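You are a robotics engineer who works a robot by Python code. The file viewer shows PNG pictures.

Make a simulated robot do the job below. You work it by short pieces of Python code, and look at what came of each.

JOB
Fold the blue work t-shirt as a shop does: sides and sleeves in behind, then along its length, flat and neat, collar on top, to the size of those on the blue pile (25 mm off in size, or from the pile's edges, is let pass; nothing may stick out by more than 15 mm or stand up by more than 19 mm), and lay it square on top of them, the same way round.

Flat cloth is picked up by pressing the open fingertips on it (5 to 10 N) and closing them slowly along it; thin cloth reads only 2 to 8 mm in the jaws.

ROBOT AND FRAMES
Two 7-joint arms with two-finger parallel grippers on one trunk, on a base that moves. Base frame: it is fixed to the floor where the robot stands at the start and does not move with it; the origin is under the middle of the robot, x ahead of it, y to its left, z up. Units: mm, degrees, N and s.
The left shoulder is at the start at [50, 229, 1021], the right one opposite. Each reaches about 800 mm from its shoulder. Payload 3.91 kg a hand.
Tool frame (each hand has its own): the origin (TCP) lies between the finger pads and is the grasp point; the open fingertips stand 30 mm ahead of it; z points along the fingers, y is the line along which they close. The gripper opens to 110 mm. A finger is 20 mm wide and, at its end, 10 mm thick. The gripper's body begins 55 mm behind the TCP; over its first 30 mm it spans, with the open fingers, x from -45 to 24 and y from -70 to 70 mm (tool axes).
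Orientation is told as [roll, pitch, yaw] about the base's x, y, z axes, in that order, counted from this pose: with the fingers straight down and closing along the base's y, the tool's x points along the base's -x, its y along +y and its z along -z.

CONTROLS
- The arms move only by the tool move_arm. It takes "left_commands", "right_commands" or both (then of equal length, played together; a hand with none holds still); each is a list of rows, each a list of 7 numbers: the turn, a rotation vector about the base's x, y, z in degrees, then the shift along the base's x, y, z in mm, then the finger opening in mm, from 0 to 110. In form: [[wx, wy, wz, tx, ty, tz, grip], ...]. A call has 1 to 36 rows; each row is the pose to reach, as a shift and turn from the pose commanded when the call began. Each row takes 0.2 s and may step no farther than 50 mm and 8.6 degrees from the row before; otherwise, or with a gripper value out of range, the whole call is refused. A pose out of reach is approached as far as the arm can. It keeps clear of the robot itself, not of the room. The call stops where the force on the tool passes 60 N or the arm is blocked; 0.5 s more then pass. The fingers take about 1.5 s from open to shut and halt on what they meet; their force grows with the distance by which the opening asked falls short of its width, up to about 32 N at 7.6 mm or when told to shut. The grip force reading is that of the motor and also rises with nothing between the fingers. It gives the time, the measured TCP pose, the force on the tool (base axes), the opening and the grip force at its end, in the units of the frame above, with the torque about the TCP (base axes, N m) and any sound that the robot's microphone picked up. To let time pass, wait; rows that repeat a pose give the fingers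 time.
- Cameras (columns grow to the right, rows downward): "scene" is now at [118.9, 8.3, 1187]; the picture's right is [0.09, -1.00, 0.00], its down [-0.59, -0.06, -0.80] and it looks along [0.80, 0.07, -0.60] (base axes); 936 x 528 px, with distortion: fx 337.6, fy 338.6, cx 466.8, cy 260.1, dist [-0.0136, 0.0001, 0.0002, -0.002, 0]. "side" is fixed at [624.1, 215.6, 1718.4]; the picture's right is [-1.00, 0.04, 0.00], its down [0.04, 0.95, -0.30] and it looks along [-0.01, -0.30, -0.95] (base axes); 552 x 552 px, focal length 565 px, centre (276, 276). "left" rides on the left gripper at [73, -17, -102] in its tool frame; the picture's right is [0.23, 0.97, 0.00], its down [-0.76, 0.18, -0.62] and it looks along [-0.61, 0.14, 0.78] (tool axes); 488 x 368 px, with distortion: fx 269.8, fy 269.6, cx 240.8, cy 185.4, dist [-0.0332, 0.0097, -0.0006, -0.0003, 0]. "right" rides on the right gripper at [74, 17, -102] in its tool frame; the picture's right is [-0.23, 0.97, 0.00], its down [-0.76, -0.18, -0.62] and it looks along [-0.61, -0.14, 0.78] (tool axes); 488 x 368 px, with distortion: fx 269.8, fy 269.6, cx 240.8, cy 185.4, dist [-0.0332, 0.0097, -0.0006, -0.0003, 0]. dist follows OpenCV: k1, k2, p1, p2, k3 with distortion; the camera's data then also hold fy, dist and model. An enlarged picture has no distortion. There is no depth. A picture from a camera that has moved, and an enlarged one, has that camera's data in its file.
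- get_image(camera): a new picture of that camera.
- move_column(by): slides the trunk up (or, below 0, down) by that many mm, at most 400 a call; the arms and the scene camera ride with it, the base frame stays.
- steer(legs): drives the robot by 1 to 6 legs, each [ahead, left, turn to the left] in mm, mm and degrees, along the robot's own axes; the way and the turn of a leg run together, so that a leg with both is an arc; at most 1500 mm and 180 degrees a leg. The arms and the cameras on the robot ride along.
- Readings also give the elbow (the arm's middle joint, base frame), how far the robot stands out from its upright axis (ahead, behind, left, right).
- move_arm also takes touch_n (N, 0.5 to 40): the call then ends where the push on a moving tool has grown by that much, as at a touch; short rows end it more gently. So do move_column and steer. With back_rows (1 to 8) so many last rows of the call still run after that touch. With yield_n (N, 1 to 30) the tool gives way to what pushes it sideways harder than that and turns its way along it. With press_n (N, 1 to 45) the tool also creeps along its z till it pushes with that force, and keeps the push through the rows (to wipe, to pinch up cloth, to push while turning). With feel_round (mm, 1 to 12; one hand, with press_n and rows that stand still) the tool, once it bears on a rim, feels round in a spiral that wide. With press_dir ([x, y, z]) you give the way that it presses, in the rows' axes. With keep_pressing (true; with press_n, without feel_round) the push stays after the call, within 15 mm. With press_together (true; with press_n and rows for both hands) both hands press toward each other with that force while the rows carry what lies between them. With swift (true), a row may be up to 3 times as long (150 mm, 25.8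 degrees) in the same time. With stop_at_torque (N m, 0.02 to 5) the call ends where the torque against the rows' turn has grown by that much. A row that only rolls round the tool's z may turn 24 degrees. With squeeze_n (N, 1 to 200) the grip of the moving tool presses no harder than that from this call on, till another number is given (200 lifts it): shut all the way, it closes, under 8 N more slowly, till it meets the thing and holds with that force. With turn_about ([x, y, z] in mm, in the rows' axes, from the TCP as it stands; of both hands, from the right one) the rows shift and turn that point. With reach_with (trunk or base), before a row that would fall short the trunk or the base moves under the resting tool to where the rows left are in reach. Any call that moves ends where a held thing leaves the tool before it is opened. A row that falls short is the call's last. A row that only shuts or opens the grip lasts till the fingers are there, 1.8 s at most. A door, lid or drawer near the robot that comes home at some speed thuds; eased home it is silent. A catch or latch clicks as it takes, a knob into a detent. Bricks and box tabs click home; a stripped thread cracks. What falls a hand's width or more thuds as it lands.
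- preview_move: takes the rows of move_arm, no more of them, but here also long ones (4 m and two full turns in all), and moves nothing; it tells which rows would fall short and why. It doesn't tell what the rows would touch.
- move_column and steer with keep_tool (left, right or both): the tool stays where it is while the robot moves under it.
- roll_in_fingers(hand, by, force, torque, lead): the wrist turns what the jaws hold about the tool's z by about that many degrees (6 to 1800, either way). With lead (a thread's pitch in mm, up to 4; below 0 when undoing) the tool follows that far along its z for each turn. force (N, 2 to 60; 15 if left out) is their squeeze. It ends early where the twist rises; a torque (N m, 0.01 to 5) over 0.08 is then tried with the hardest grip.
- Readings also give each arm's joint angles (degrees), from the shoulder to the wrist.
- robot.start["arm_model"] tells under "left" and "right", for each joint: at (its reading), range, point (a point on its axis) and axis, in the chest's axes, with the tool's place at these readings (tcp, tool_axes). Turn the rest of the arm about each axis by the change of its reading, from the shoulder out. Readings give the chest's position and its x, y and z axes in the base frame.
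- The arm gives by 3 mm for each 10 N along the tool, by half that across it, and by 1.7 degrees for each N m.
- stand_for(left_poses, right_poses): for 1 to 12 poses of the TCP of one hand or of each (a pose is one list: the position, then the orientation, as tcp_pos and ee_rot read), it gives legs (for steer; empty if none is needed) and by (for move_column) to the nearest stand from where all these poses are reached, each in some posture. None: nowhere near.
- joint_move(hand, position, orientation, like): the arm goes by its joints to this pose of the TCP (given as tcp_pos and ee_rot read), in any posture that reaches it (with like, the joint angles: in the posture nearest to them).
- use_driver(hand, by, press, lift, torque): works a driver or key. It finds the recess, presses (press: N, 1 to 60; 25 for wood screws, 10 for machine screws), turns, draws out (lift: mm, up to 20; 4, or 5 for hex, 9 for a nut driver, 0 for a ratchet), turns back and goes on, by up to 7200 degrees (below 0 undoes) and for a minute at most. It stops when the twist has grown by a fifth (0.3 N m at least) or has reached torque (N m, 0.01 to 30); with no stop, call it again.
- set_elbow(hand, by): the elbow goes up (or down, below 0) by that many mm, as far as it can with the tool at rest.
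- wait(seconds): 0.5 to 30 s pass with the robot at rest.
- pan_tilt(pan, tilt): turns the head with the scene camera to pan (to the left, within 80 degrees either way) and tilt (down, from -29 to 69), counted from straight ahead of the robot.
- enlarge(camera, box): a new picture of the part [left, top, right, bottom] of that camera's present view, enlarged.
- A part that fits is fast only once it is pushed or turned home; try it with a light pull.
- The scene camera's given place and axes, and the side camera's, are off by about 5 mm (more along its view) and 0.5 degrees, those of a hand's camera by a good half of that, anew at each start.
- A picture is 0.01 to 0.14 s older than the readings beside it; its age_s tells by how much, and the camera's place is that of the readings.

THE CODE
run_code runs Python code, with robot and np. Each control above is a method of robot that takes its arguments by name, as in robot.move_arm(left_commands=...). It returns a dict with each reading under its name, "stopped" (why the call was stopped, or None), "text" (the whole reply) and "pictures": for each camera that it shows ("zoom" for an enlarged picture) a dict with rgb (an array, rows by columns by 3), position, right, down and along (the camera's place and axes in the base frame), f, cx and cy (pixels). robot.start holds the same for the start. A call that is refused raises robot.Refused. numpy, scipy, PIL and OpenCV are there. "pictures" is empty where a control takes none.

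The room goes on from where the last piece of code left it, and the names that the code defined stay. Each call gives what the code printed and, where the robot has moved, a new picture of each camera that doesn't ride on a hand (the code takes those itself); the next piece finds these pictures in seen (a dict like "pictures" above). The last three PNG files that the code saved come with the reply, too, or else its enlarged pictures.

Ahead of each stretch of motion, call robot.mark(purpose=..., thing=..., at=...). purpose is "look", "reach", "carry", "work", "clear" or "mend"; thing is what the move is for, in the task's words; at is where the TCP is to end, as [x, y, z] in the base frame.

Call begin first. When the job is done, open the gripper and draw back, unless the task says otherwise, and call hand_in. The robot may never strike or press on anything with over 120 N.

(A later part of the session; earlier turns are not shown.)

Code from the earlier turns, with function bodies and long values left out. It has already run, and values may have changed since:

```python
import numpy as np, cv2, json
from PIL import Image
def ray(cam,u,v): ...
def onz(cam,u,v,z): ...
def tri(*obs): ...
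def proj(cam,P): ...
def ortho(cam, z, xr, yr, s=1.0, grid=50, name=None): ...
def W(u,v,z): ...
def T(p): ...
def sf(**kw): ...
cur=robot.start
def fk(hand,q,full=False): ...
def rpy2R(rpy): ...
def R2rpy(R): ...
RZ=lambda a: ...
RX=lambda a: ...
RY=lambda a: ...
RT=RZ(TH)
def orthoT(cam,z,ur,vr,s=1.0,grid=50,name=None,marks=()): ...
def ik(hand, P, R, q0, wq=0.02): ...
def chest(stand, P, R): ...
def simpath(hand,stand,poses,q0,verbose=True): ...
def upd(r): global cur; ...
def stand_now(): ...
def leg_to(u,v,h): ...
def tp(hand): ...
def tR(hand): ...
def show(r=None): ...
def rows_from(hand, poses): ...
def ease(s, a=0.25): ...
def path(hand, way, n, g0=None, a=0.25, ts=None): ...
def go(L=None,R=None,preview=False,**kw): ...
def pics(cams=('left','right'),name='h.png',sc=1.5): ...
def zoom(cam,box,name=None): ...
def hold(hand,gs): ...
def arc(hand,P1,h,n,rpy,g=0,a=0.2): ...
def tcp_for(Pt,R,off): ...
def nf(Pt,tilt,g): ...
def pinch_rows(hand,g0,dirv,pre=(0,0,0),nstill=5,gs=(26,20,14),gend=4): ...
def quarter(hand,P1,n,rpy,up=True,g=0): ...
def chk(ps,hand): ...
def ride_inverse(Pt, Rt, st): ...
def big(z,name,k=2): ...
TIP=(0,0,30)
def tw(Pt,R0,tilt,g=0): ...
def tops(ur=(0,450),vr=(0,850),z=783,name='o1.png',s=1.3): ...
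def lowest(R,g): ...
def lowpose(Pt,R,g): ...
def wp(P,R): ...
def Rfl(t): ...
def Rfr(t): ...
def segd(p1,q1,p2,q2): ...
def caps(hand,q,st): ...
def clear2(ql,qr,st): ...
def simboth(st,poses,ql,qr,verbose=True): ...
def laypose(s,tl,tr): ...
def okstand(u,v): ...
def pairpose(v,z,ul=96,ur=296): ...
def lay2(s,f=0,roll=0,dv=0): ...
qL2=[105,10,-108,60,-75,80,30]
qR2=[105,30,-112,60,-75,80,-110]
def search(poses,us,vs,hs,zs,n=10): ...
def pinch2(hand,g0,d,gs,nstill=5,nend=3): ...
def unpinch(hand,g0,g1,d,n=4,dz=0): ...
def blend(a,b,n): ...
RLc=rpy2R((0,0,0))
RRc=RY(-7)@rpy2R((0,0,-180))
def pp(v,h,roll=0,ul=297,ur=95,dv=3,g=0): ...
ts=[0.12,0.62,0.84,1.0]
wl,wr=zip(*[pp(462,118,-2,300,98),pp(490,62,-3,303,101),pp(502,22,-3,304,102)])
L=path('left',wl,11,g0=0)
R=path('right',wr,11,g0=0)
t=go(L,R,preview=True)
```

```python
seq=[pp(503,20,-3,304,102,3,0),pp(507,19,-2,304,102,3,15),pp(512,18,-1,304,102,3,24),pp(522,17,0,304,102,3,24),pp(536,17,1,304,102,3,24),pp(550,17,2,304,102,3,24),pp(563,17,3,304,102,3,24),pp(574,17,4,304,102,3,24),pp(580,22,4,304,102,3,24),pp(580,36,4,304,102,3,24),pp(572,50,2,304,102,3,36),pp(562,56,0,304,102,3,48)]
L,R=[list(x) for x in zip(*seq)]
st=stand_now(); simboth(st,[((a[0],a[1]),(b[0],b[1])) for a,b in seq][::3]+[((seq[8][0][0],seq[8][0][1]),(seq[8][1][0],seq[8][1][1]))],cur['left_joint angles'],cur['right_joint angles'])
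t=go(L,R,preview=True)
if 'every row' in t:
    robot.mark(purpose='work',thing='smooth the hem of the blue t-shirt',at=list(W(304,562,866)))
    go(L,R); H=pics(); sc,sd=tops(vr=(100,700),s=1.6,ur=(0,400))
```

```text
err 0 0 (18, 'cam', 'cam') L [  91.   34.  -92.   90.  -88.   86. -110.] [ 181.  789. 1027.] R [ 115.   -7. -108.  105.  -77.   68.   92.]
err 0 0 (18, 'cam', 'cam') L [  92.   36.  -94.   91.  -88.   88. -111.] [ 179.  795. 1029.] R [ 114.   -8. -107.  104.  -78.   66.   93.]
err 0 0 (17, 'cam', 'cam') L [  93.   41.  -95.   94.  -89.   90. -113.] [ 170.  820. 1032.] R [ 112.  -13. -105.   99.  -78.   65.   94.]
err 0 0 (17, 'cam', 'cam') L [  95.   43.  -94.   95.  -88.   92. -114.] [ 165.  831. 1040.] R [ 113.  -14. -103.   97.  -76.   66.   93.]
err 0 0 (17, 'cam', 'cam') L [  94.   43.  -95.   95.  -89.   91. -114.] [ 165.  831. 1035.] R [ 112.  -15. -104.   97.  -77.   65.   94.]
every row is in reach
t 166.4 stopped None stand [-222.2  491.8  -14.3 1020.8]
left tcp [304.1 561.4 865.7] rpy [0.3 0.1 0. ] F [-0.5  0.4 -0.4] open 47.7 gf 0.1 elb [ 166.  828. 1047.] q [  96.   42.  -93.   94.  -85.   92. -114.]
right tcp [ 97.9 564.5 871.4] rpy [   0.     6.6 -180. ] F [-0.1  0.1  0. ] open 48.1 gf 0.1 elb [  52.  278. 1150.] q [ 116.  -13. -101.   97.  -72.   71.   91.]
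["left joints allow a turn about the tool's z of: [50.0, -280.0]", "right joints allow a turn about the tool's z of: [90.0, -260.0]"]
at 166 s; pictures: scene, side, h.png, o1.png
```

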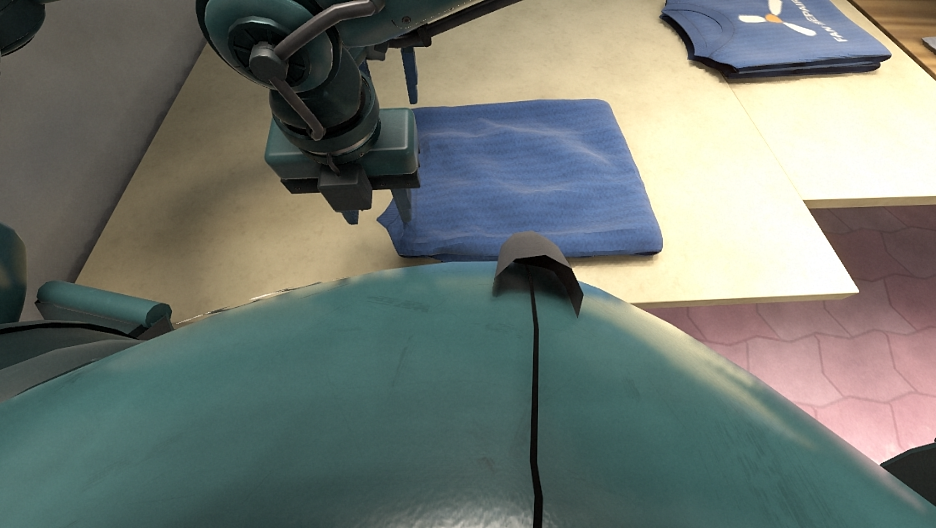

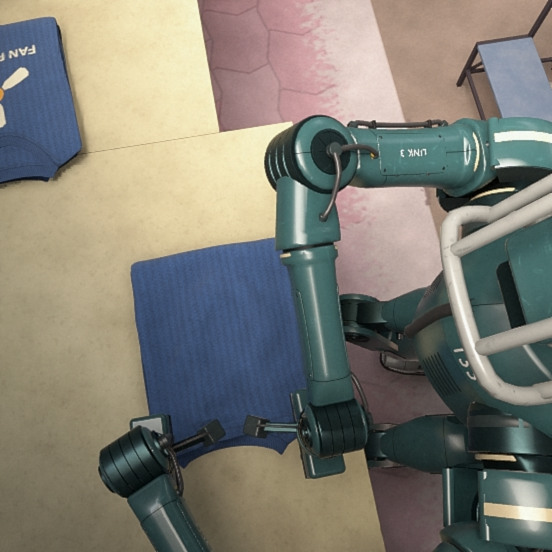

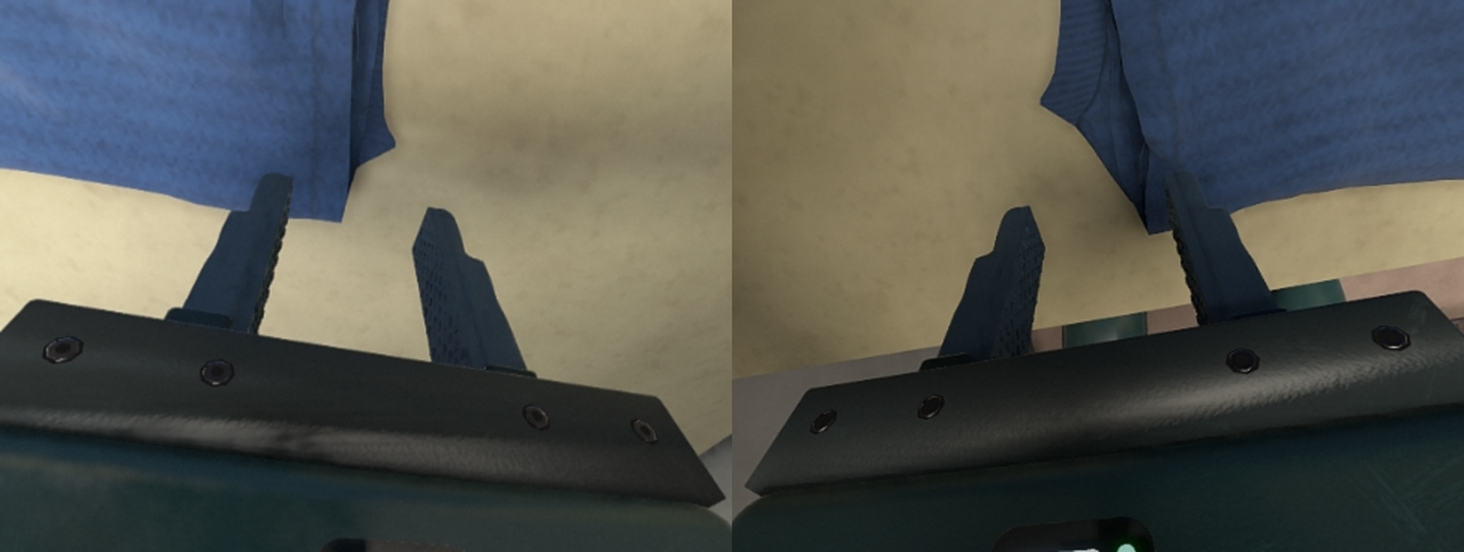

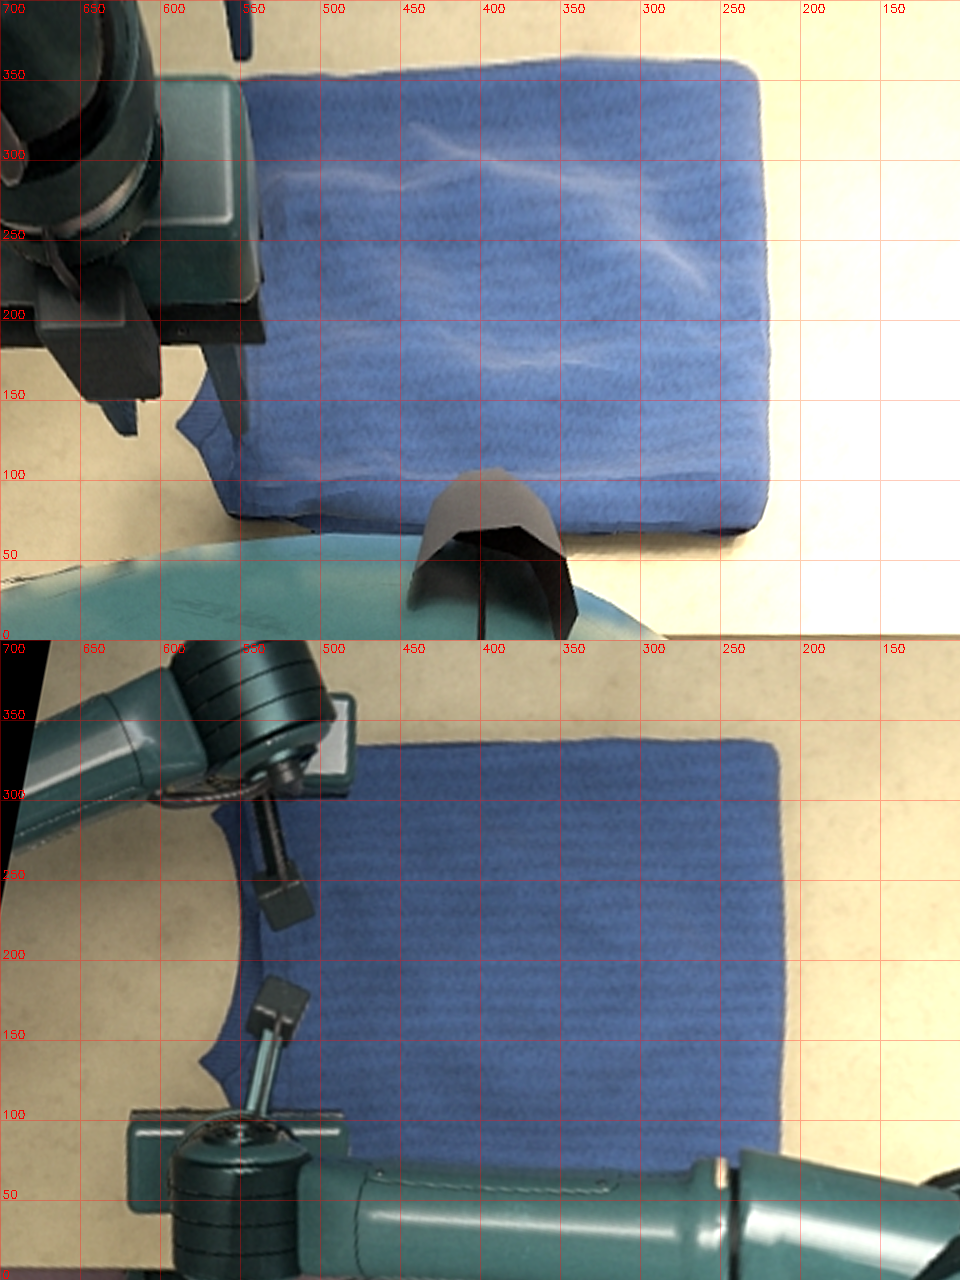

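```python
a=np.vstack([orthoT(H['left'],z,(250,360),(480,640),3.4,20) for z in (781,792)])
b=np.vstack([orthoT(H['right'],z,(50,160),(480,640),3.4,20) for z in (786,797)])
Image.fromarray(np.clip(np.hstack([a,b])*1.5,0,255).astype(np.uint8)).save('o1.png')
zs=zoom('scene',[360,170,680,280]); big(zs,'z1.png',1)
```

```text
at 166 s; pictures: o1.png, z1.png
```

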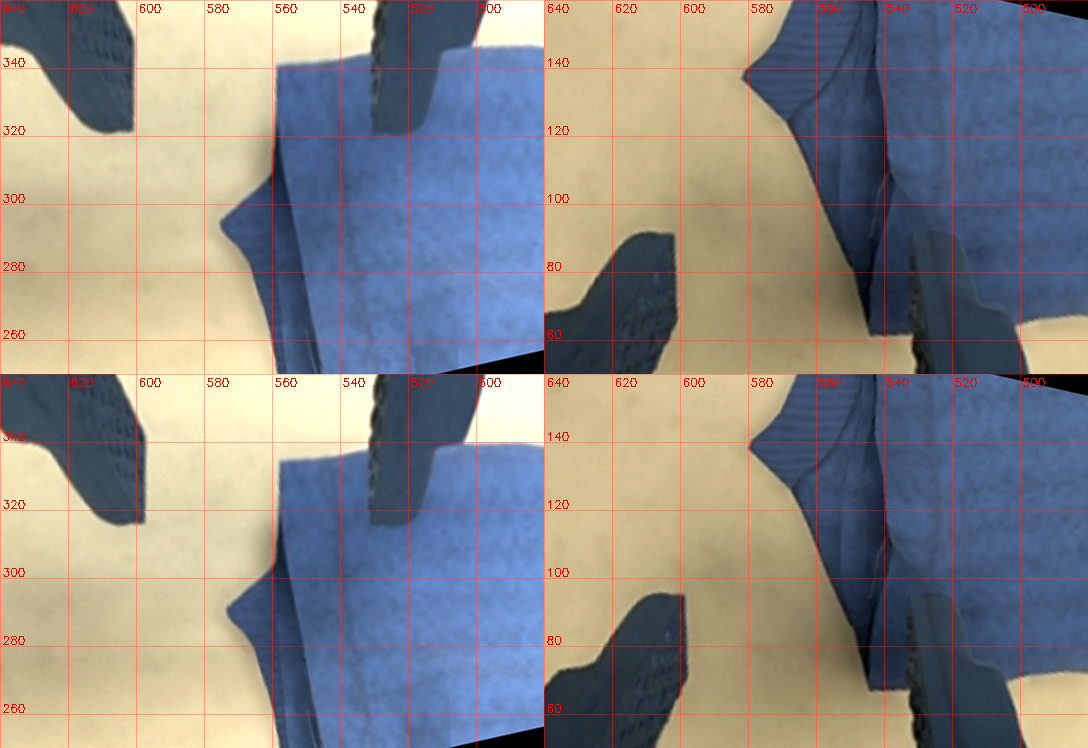

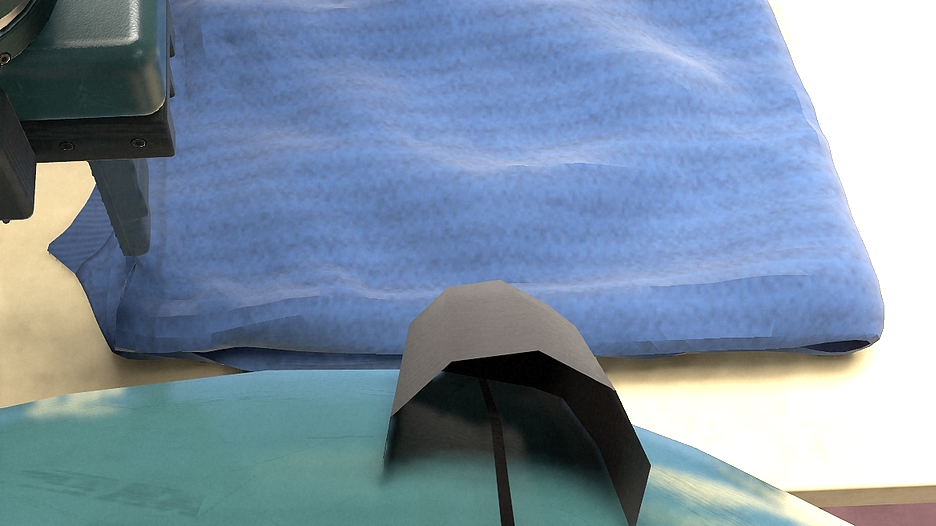

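```python
show()
H=pics()
```

```text
t 166.4 stopped None stand [-222.2  491.8  -14.3 1020.8]
left tcp [304.1 561.4 865.7] rpy [0.3 0.1 0. ] F [-0.5  0.4 -0.4] open 47.7 gf 0.1 elb [ 166.  828. 1047.] q [  96.   42.  -93.   94.  -85.   92. -114.]
right tcp [ 97.9 564.5 871.4] rpy [   0.     6.6 -180. ] F [-0.1  0.1  0. ] open 48.1 gf 0.1 elb [  52.  278. 1150.] q [ 116.  -13. -101.   97.  -72.   71.   91.]
at 166 s; pictures: h.png
```

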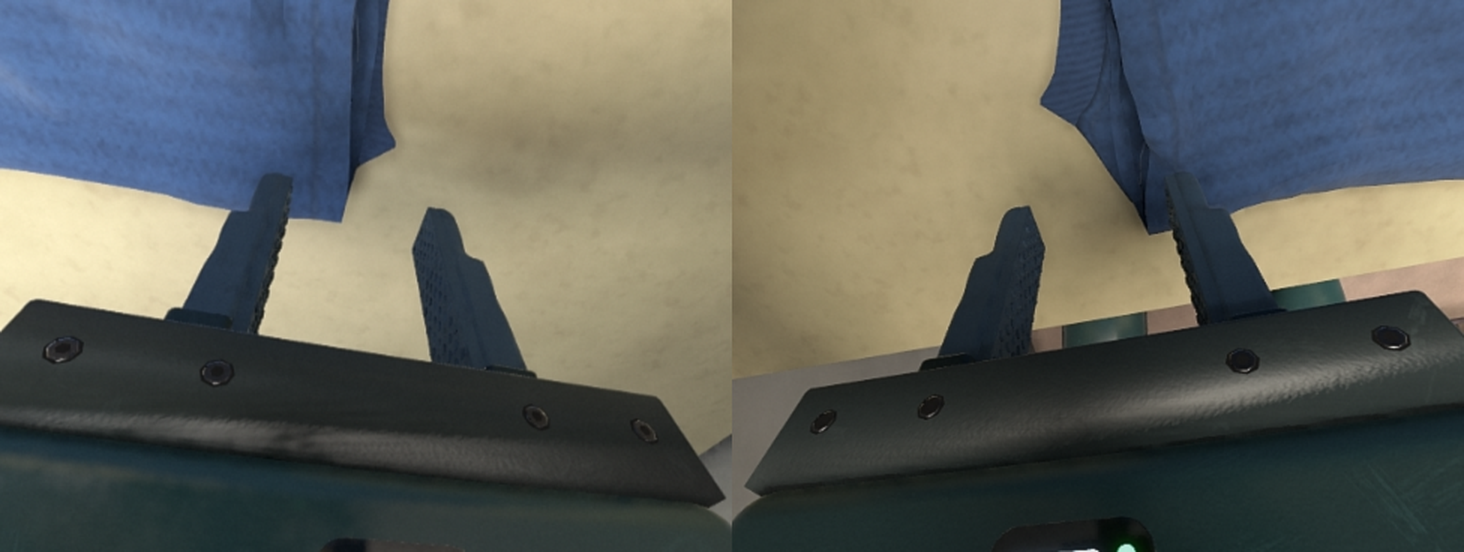

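```python
sc,sd=tops((0,750),(-400,700),785,'o1.png',1.0)
Image.fromarray(sd['rgb']).resize((1104,1104),Image.LANCZOS).save('sd.png')
Image.fromarray(sc['rgb']).resize((1404,792),Image.LANCZOS).save('sc.png')
print(R2rpy(RLc),R2rpy(RRc))
print(cur['text'])
```

```text
[0. 0. 0.] [   0.    7. -180.]
time: 166.4
left_tcp_pos: [783.9, 223.4, 865.7]
left_ee_rot: [0.3, 0.1, 8.3]
left_wrist_force: [-0.5, 0.3, -0.4]
left_moment: [-0.04, -0.05, -0.02]
left_opening: 47.7
left_gripper_force: 0.1
left_joint angles: [96.5, 41.9, -92.7, 94.0, -85.1, 91.6, -113.5]
left_elbow: [609.1, 467.1, 1047.0]
right_tcp_pos: [579.4, 196.7, 871.4]
right_ee_rot: [0.0, 6.6, -171.7]
right_wrist_force: [-0.1, 0.1, 0.0]
right_moment: [-0.01, -0.03, -0.01]
right_opening: 48.1
right_gripper_force: 0.1
right_joint angles: [116.5, -13.2, -101.3, 96.7, -72.1, 71.0, 91.0]
right_elbow: [574.9, -93.1, 1150.2]
left joints allow a turn about the tool's z of: [50.0, -280.0]
right joints allow a turn about the tool's z of: [90.0, -260.0]
trunk travel left (down, up): [-241.0, 262.0]
robot x, y, heading: [273.1, 78.6, -6.0]
stands out: [540.0, 300.0, 480.0, 300.0]
chest position: [273.4, 79.2, 1020.8]
chest axes: [[0.9942, -0.1071, 0.0], [0.1071, 0.9942, 0.0], [0.0, 0.0, 1.0]]
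head pan, tilt: [11.9, 62.0]
at 166 s; pictures: o1.png, sd.png, sc.png
```

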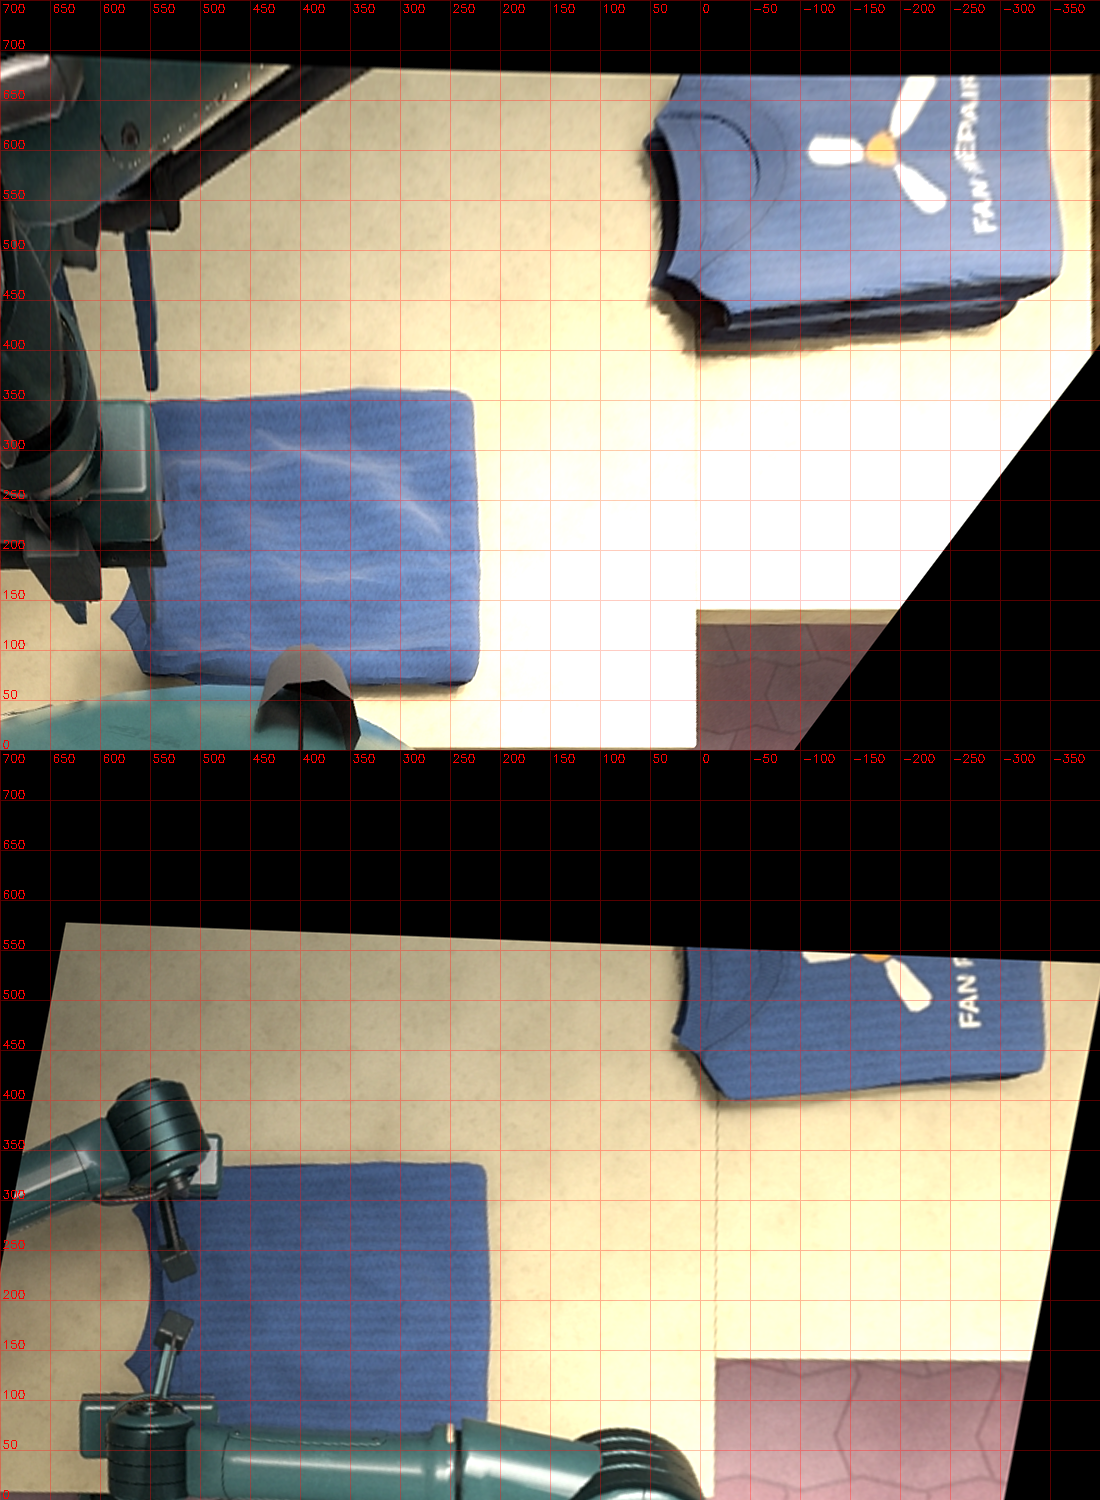

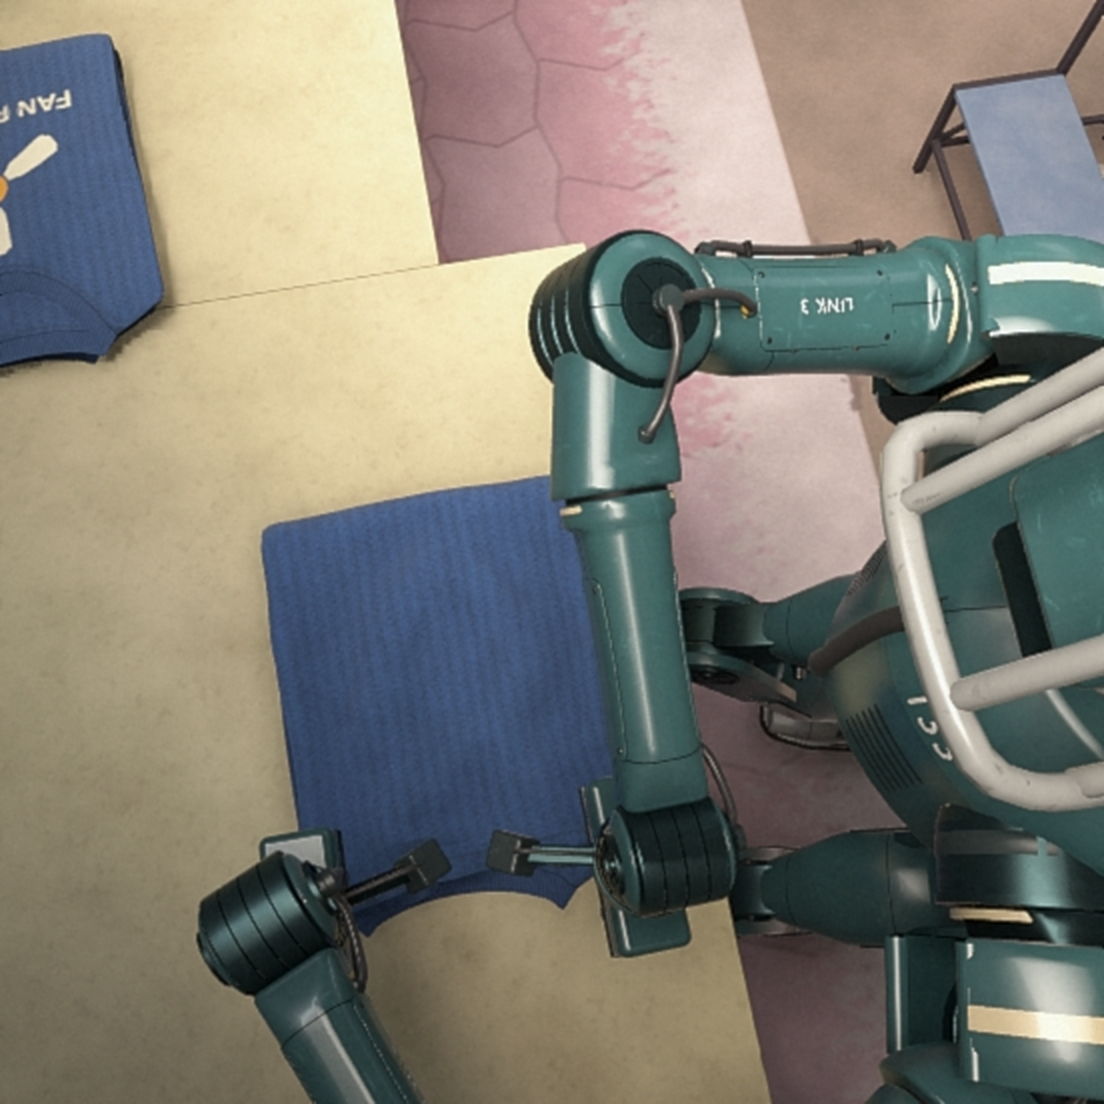

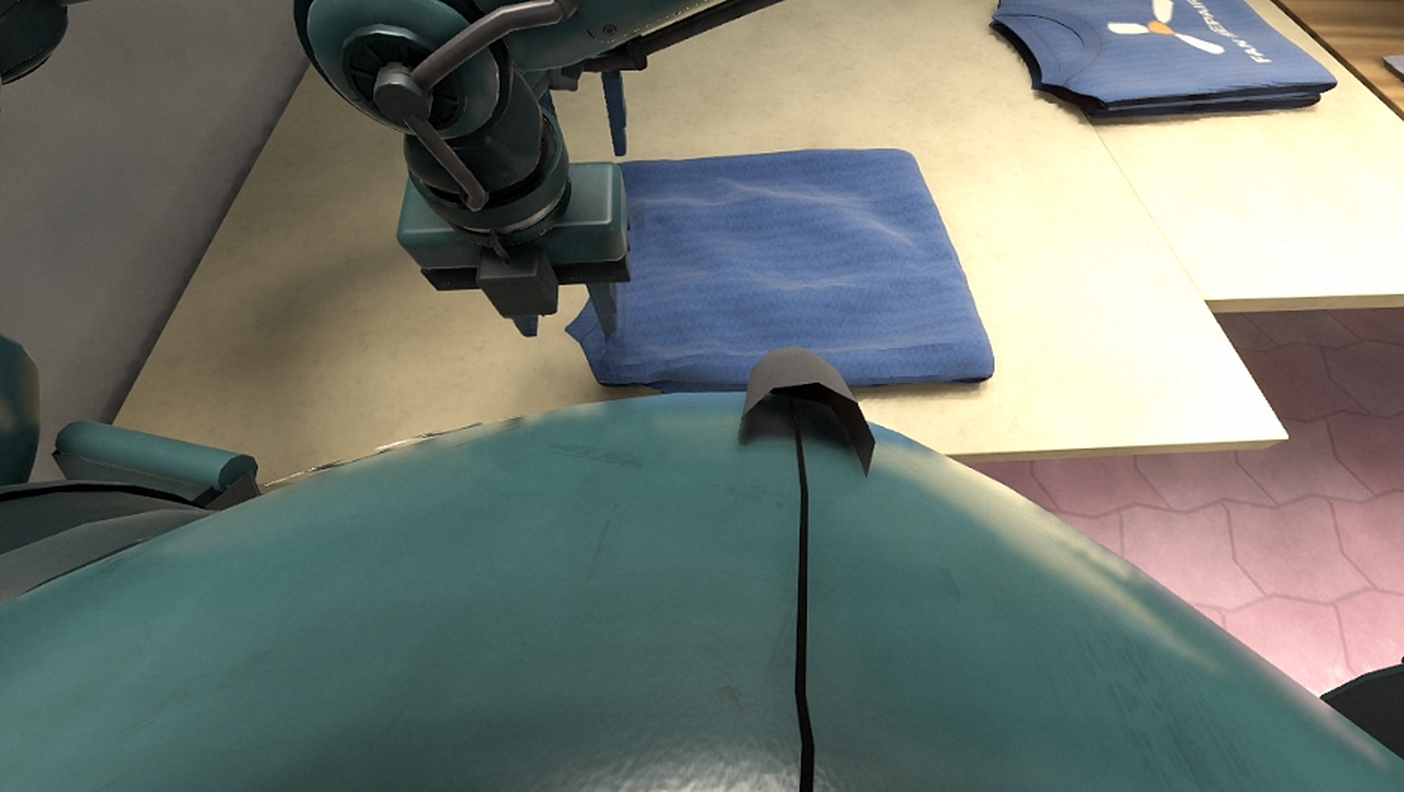

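```python
def epose(hand,u,vin,g,phi,tilt,zt):
    Rb=rpy2R((0,tilt,0)) if hand=='left' else rpy2R((0,tilt,180))
    R=RX(-phi)@Rb; s=-1 if hand=='left' else 1
    P=np.array([u,vin,0.])-R@np.array([0,s*g/2,30.])
    P[2]=zt-(R@lowest(R,g))[2]
    return P,R,g
phi=lambda g,h=8.: min(np.degrees(np.arcsin(h/(g+10))),15)
for g in (62,40,16):
    a=epose('left',317,505,g,phi(g),3,779); b=epose('right',97,500,g+4,phi(g+4),3,784)
    print(a[0].round(1),R2rpy(a[1]),b[0].round(1),R2rpy(b[1]))
    go([a],[b],preview=True)
qL=cur['left_joint angles']; qR=cur['right_joint angles']
st=stand_now()
simboth(st,[((a[0],a[1]),(b[0],b[1]))],qL,qR)
print(qL2,qR2)
```

```text
[318.6 539.1 813.8] [-6.38805259  2.98140713 -0.33363451] [ 95.4 536.  818.8] [   6.05055911    2.98331808 -179.68392483]
every row is in reach
[318.6 529.5 813.9] [-9.21931445  2.96131637 -0.48042787] [ 95.4 526.2 818.9] [   8.5311442     2.96686575 -179.55515789]
every row is in reach
[318.6 520.5 813.1] [-15.0196556    2.89768869  -0.77711982] [ 95.4 517.4 818.6] [  15.0196556     2.89768869 -179.22288018]
every row is in reach
err 0 0 (31, 'cam', 'cam') L [  87.   41.  -90.   88.  -82.   77. -120.] [ 168.  824. 1007.] R [ 114.  -17. -110.   95.  -71.   78.   89.]
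[105, 10, -108, 60, -75, 80, 30] [105, 30, -112, 60, -75, 80, -110]
at 166 s; pictures: scene, side
```

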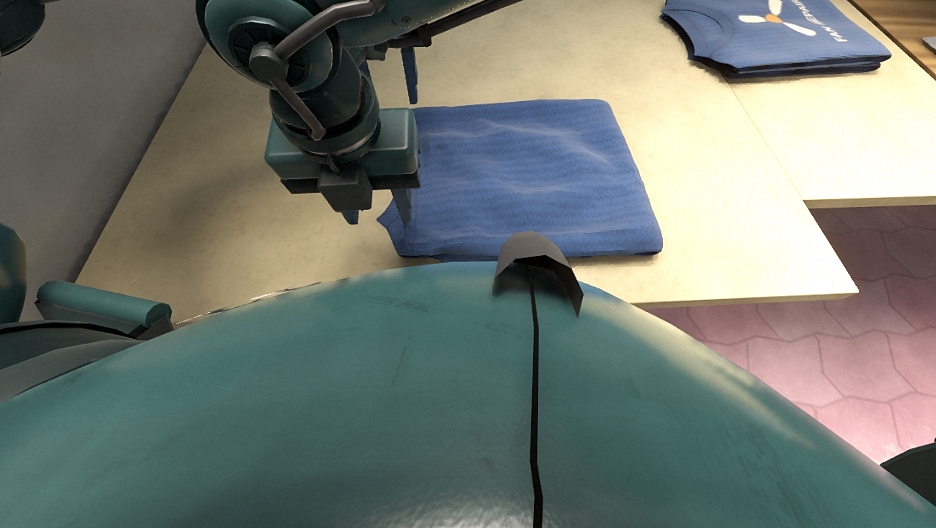

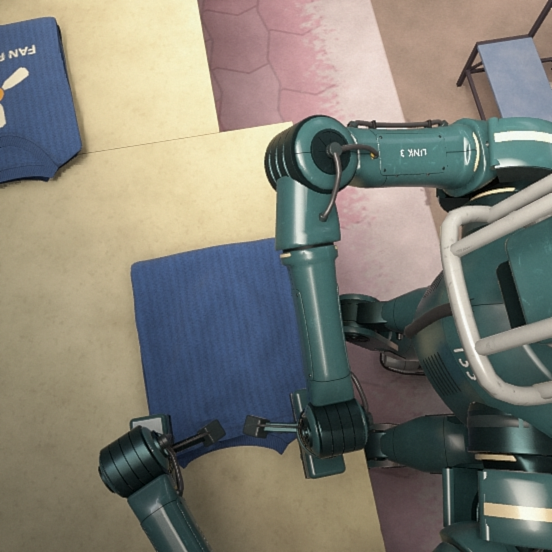

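```python
def lay3(v,ztip,roll,tl,tr,ul=0,half=110):
    # grip line centre on the pile's axis; hand frame
    ax=np.array([-0.09,0.996,0]); n=np.array([0.996,0.09,0])
    c=np.array([396+136*0.996,1+136*0.09,0])+ax*(v-13)/0.996; c[2]=ztip
    Rl=RZ(5.2)@RX(-roll)@rpy2R((0,tl,180)); Rr=RZ(5.2)@RX(-roll)@rpy2R((0,tr,0))
    return (tcp_for(c-half*n,Rl,TIP),Rl),(tcp_for(c+half*n,Rr,TIP),Rr)
for tl,tr in ((14,0),(8,0),(5,0),(3,3),(8,-3)):
    print('tilt',tl,tr)
    for st,ps in (((-20,-300,40,1200),[lay3(-290,1180,35,tl,tr)]),((-20,-200,40,1080),[lay3(-10,840,20,tl,tr)]),((-20,-200,40,1080),[lay3(60,835,0,tl,tr)])):
        simboth(st,ps,qL2,qR2)
```

```text
tilt 14 0
err 0 0 (-2, 'body', 'upper') L [110. -17. -83.  62. -60.  64.  49.] [ 151.   -2. 1301.] R [ 120.   21. -141.   36.  -73.  113. -148.]
err 0 14 (43, 'cam', 'cam') L [  93.    3. -102.   79.  -78.   56.   40.] [ 112.  203. 1094.] R [  89.    2. -116.    8.  -80.   95. -141.]
err 0 12 (44, 'cam', 'cam') L [ 100.    1. -109.   79.  -86.   64.   43.] [ 115.  194. 1126.] R [  89.    2. -108.    8.  -72.   84. -140.]
tilt 8 0
err 0 0 (-3, 'body', 'fore') L [111. -21. -86.  52. -51.  70.  41.] [ 156.  -23. 1303.] R [ 120.   21. -141.   36.  -73.  113. -148.]
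err 0 14 (26, 'cam', 'cam') L [  93.   -1. -101.   71.  -72.   63.   34.] [ 123.  189. 1091.] R [  89.    2. -116.    8.  -80.   95. -141.]
err 0 12 (27, 'cam', 'cam') L [  99.   -2. -108.   72.  -80.   69.   37.] [ 126.  180. 1122.] R [  89.    2. -108.    8.  -72.   84. -140.]
tilt 5 0
err 6 0 (0, 'body', 'fore') L [113. -21. -90.  51. -43.  70.  37.] [ 153.  -25. 1312.] R [ 120.   21. -141.   36.  -73.  113. -148.]
err 0 14 (18, 'cam', 'cam') L [  92.   -3. -100.   67.  -69.   66.   31.] [ 129.  181. 1088.] R [  89.    2. -116.    8.  -80.   95. -141.]
err 0 12 (19, 'cam', 'cam') L [  98.   -4. -108.   67.  -78.   72.   35.] [ 132.  172. 1119.] R [  89.    2. -108.    8.  -72.   84. -140.]
tilt 3 3
err 11 6 (-3, 'body', 'upper') L [113. -21. -90.  50. -42.  71.  37.] [ 153.  -25. 1311.] R [ 119.   19. -145.   33.  -68.  113. -150.]
err 0 21 (14, 'cam', 'cam') L [  92.   -4. -100.   64.  -68.   69.   29.] [ 133.  174. 1087.] R [  89.    2. -116.    8.  -78.   96. -141.]
err 0 19 (16, 'cam', 'cam') L [  98.   -6. -108.   64.  -76.   75.   33.] [ 136.  166. 1116.] R [  89.    3. -108.    8.  -71.   85. -141.]
tilt 8 -3
err 0 0 (9, 'body', 'fore') L [111. -21. -86.  52. -51.  70.  41.] [ 156.  -23. 1303.] R [ 120.   25. -133.   43.  -81.  113. -144.]
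err 0 7 (25, 'cam', 'cam') L [  93.   -1. -101.   71.  -72.   63.   34.] [ 123.  189. 1091.] R [  89.    1. -117.    8.  -80.   94. -140.]
err 0 5 (27, 'cam', 'cam') L [  99.   -2. -108.   72.  -80.   69.   37.] [ 126.  180. 1122.] R [  89.    2. -109.    8.  -73.   83. -139.]
at 166 s; pictures: none, as the robot has not moved
```

```python
gL,gR=62,67
UL,VL,TL=317,505,3; UR,VR,TR=97,500,2
a=epose('left',UL,VL,gL,phi(gL),TL,779+4); b=epose('right',UR,VR,gR,phi(gR),TR,784+4)
a1=(a[0]+[0,0,16],a[1],gL); b1=(b[0]+[0,0,16],b[1],gR)
L=path('left',[a1,a],7,ts=[0.68,1]); R=path('right',[b1,b],7,ts=[0.68,1])
print(chk(L,'left'),chk(R,'right'))
robot.mark(purpose='reach',thing='shoulders of the folded blue work t-shirt',at=[float(x) for x in W(*a[0])])
go(L,R)
H=pics()
```

```text
(np.float64(12.3), np.float64(2.0)) (np.float64(12.9), np.float64(2.1))
t 168.2 stopped None stand [-222.2  491.8  -14.4 1020.8]
left tcp [318.5 539.4 818. ] rpy [-6.4  2.8 -0.3] F [-0.2  0.   0.2] open 60.6 gf 0.1 elb [ 172.  818. 1018.] q [  90.   40.  -92.   88.  -85.   84. -118.]
right tcp [ 95.6 536.3 822.2] rpy [   6.     2.3 -179.5] F [-0.3  0.   0.3] open 67.8 gf 0.1 elb [  61.  280. 1126.] q [ 112.  -14. -108.   96.  -72.   72.   89.]
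["left joints allow a turn about the tool's z of: [50.0, -290.0]", "right joints allow a turn about the tool's z of: [90.0, -260.0]"]
at 168 s; pictures: scene, side, h.png
```

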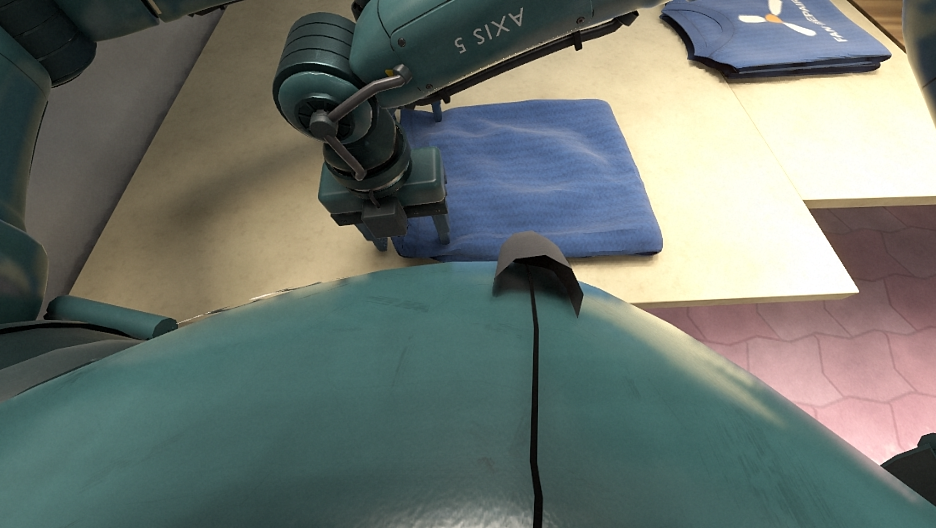

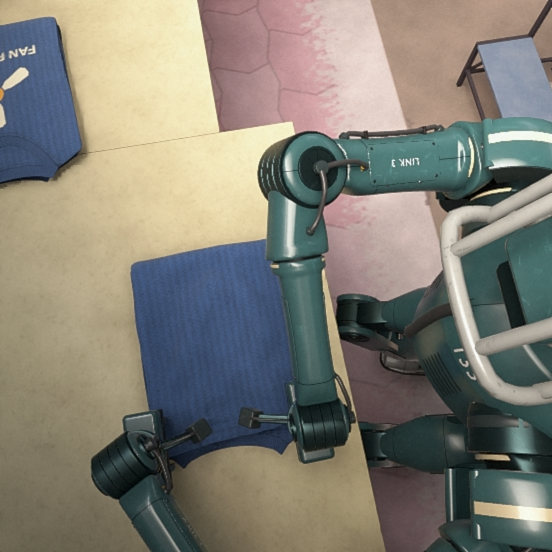

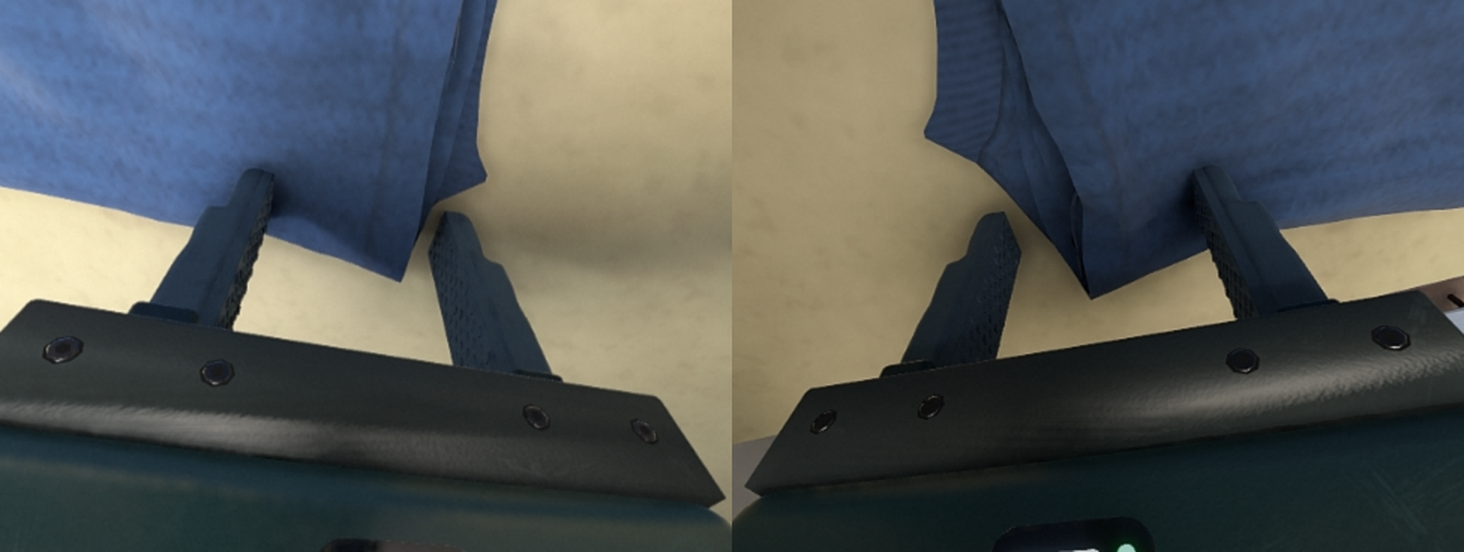

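```python
m0={h:np.array(cur[h+'_moment']) for h in ('left','right')}
robot.mark(purpose='reach',thing='shoulders of the folded blue work t-shirt',at=[float(x) for x in W(*(tp('left')-[0,0,5]))])
r=upd(robot.move_arm(left_commands=hold('left',[gL]*6),right_commands=hold('right',[gR]*6),press_n=7,press_dir=[0,0,-1],keep_pressing=True))
show()
for h in ('left','right'):
    M=RT.T@(np.array(cur[h+'_moment'])-m0[h]); F=RT.T@np.array(cur[h+'_wrist_force'])
    print(h,M.round(3),F.round(1),'v of centre of pressure',round(1000*(M[0]-0.03*F[1])/F[2],1), 'lowest z',(tp(h)+tR(h)@lowest(tR(h),cur[h+'_opening'])).round(1))
print([l for l in r['text'].split('\n') if 'press' in l])
H=pics()
```

```text
t 169.6 stopped None stand [-222.2  491.8  -14.4 1020.9]
left tcp [318.7 539.2 812.9] rpy [-6.3  2.6 -0.2] F [-1.3  1.   8.1] open 60.6 gf 0.1 elb [ 172.  817. 1015.] q [  89.   40.  -92.   88.  -85.   83. -118.]
right tcp [ 95.9 536.7 816.8] rpy [   5.9    2.3 -179.5] F [-0.1 -0.9  5.1] open 67.6 gf 0.0 elb [  62.  281. 1122.] q [ 111.  -14. -108.   96.  -73.   72.   89.]
left [0.154 0.018 0.04 ] [-1.3  1.   8.1] v of centre of pressure 15.4 lowest z [327.2 576.  778.2]
right [-0.033 -0.015 -0.02 ] [-0.1 -0.9  5.1] v of centre of pressure -1.1 lowest z [ 86.9 577.1 782.1]
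['left_still pressing with: 7', 'right_still pressing with: 7']
at 170 s; pictures: scene, side, h.png
```

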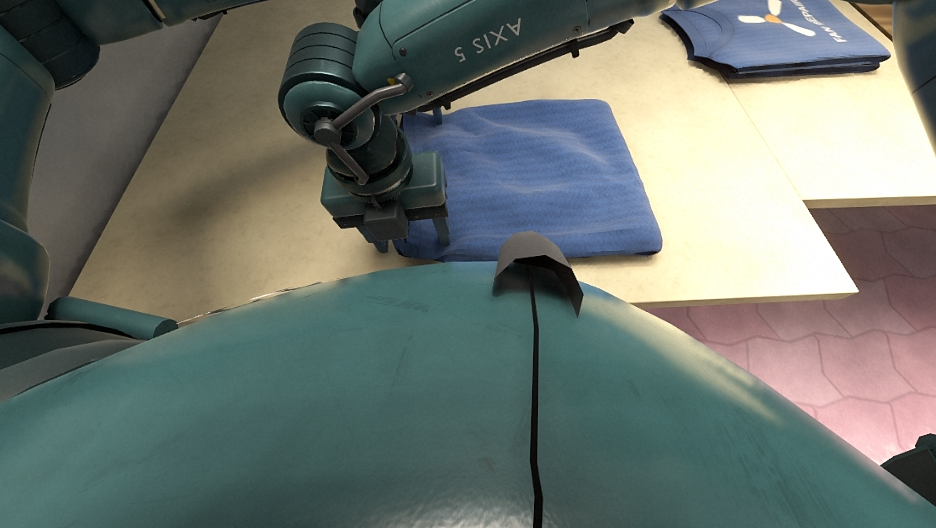

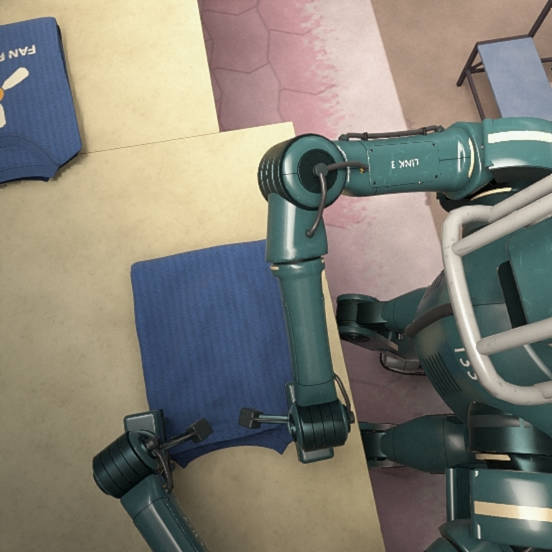

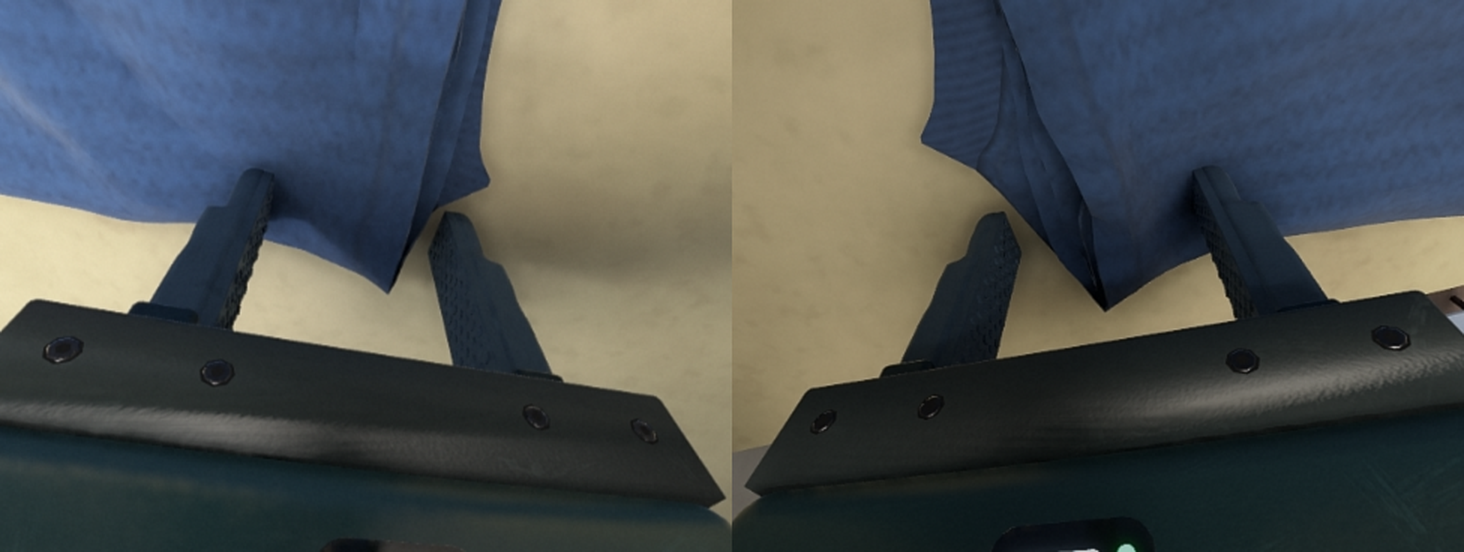

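```python
def closing(hand,u,vin,tilt,zt,g0,gs):
    P0=tp(hand); R0=tR(hand); e0=epose(hand,u,vin,g0,phi(g0),tilt,zt); out=[]
    for g in gs:
        ge=max(g,14); e=epose(hand,u,vin,ge,phi(ge),tilt,zt)
        out.append((P0+e[0]-e0[0], e[1]@e0[1].T@R0, g))
    return out
gsL=[gL]+list(np.linspace(gL,14,13)[1:])+[9,4,0,0,0]
gsR=[gR]+list(np.linspace(gR,14,13)[1:])+[9,4,0,0,0]
L=closing('left',UL,VL,TL,779,gL,gsL); R=closing('right',UR,VR,TR,784,gR,gsR)
print(chk(L,'left'),chk(R,'right'))
robot.mark(purpose='reach',thing='shoulders of the folded blue work t-shirt',at=[float(x) for x in W(*L[-1][0])])
r=go(L,R,press_n=7,press_dir=[0,0,-1])
H=pics(sc=2)
```

```text
(np.float64(2.0), np.float64(1.6)) (np.float64(2.2), np.float64(1.7))
t 173.5 stopped None stand [-222.2  491.8  -14.4 1020.8]
left tcp [317.6 518.7 816. ] rpy [-15.8   2.7  -0.7] F [-2.3 -1.7  7.3] open 7.0 gf 28.1 elb [ 168.  825. 1004.] q [  86.   42.  -88.   89.  -83.   76. -120.]
right tcp [ 96.9 515.  816.5] rpy [  15.1    2.5 -179.6] F [0.4 2.1 7.4] open 8.4 gf 31.0 elb [  58.  295. 1129.] q [ 113.  -17. -110.   94.  -71.   78.   88.]
["left joints allow a turn about the tool's z of: [50.0, -290.0]", "right joints allow a turn about the tool's z of: [80.0, -260.0]"]
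at 174 s; pictures: scene, side, h.png
```

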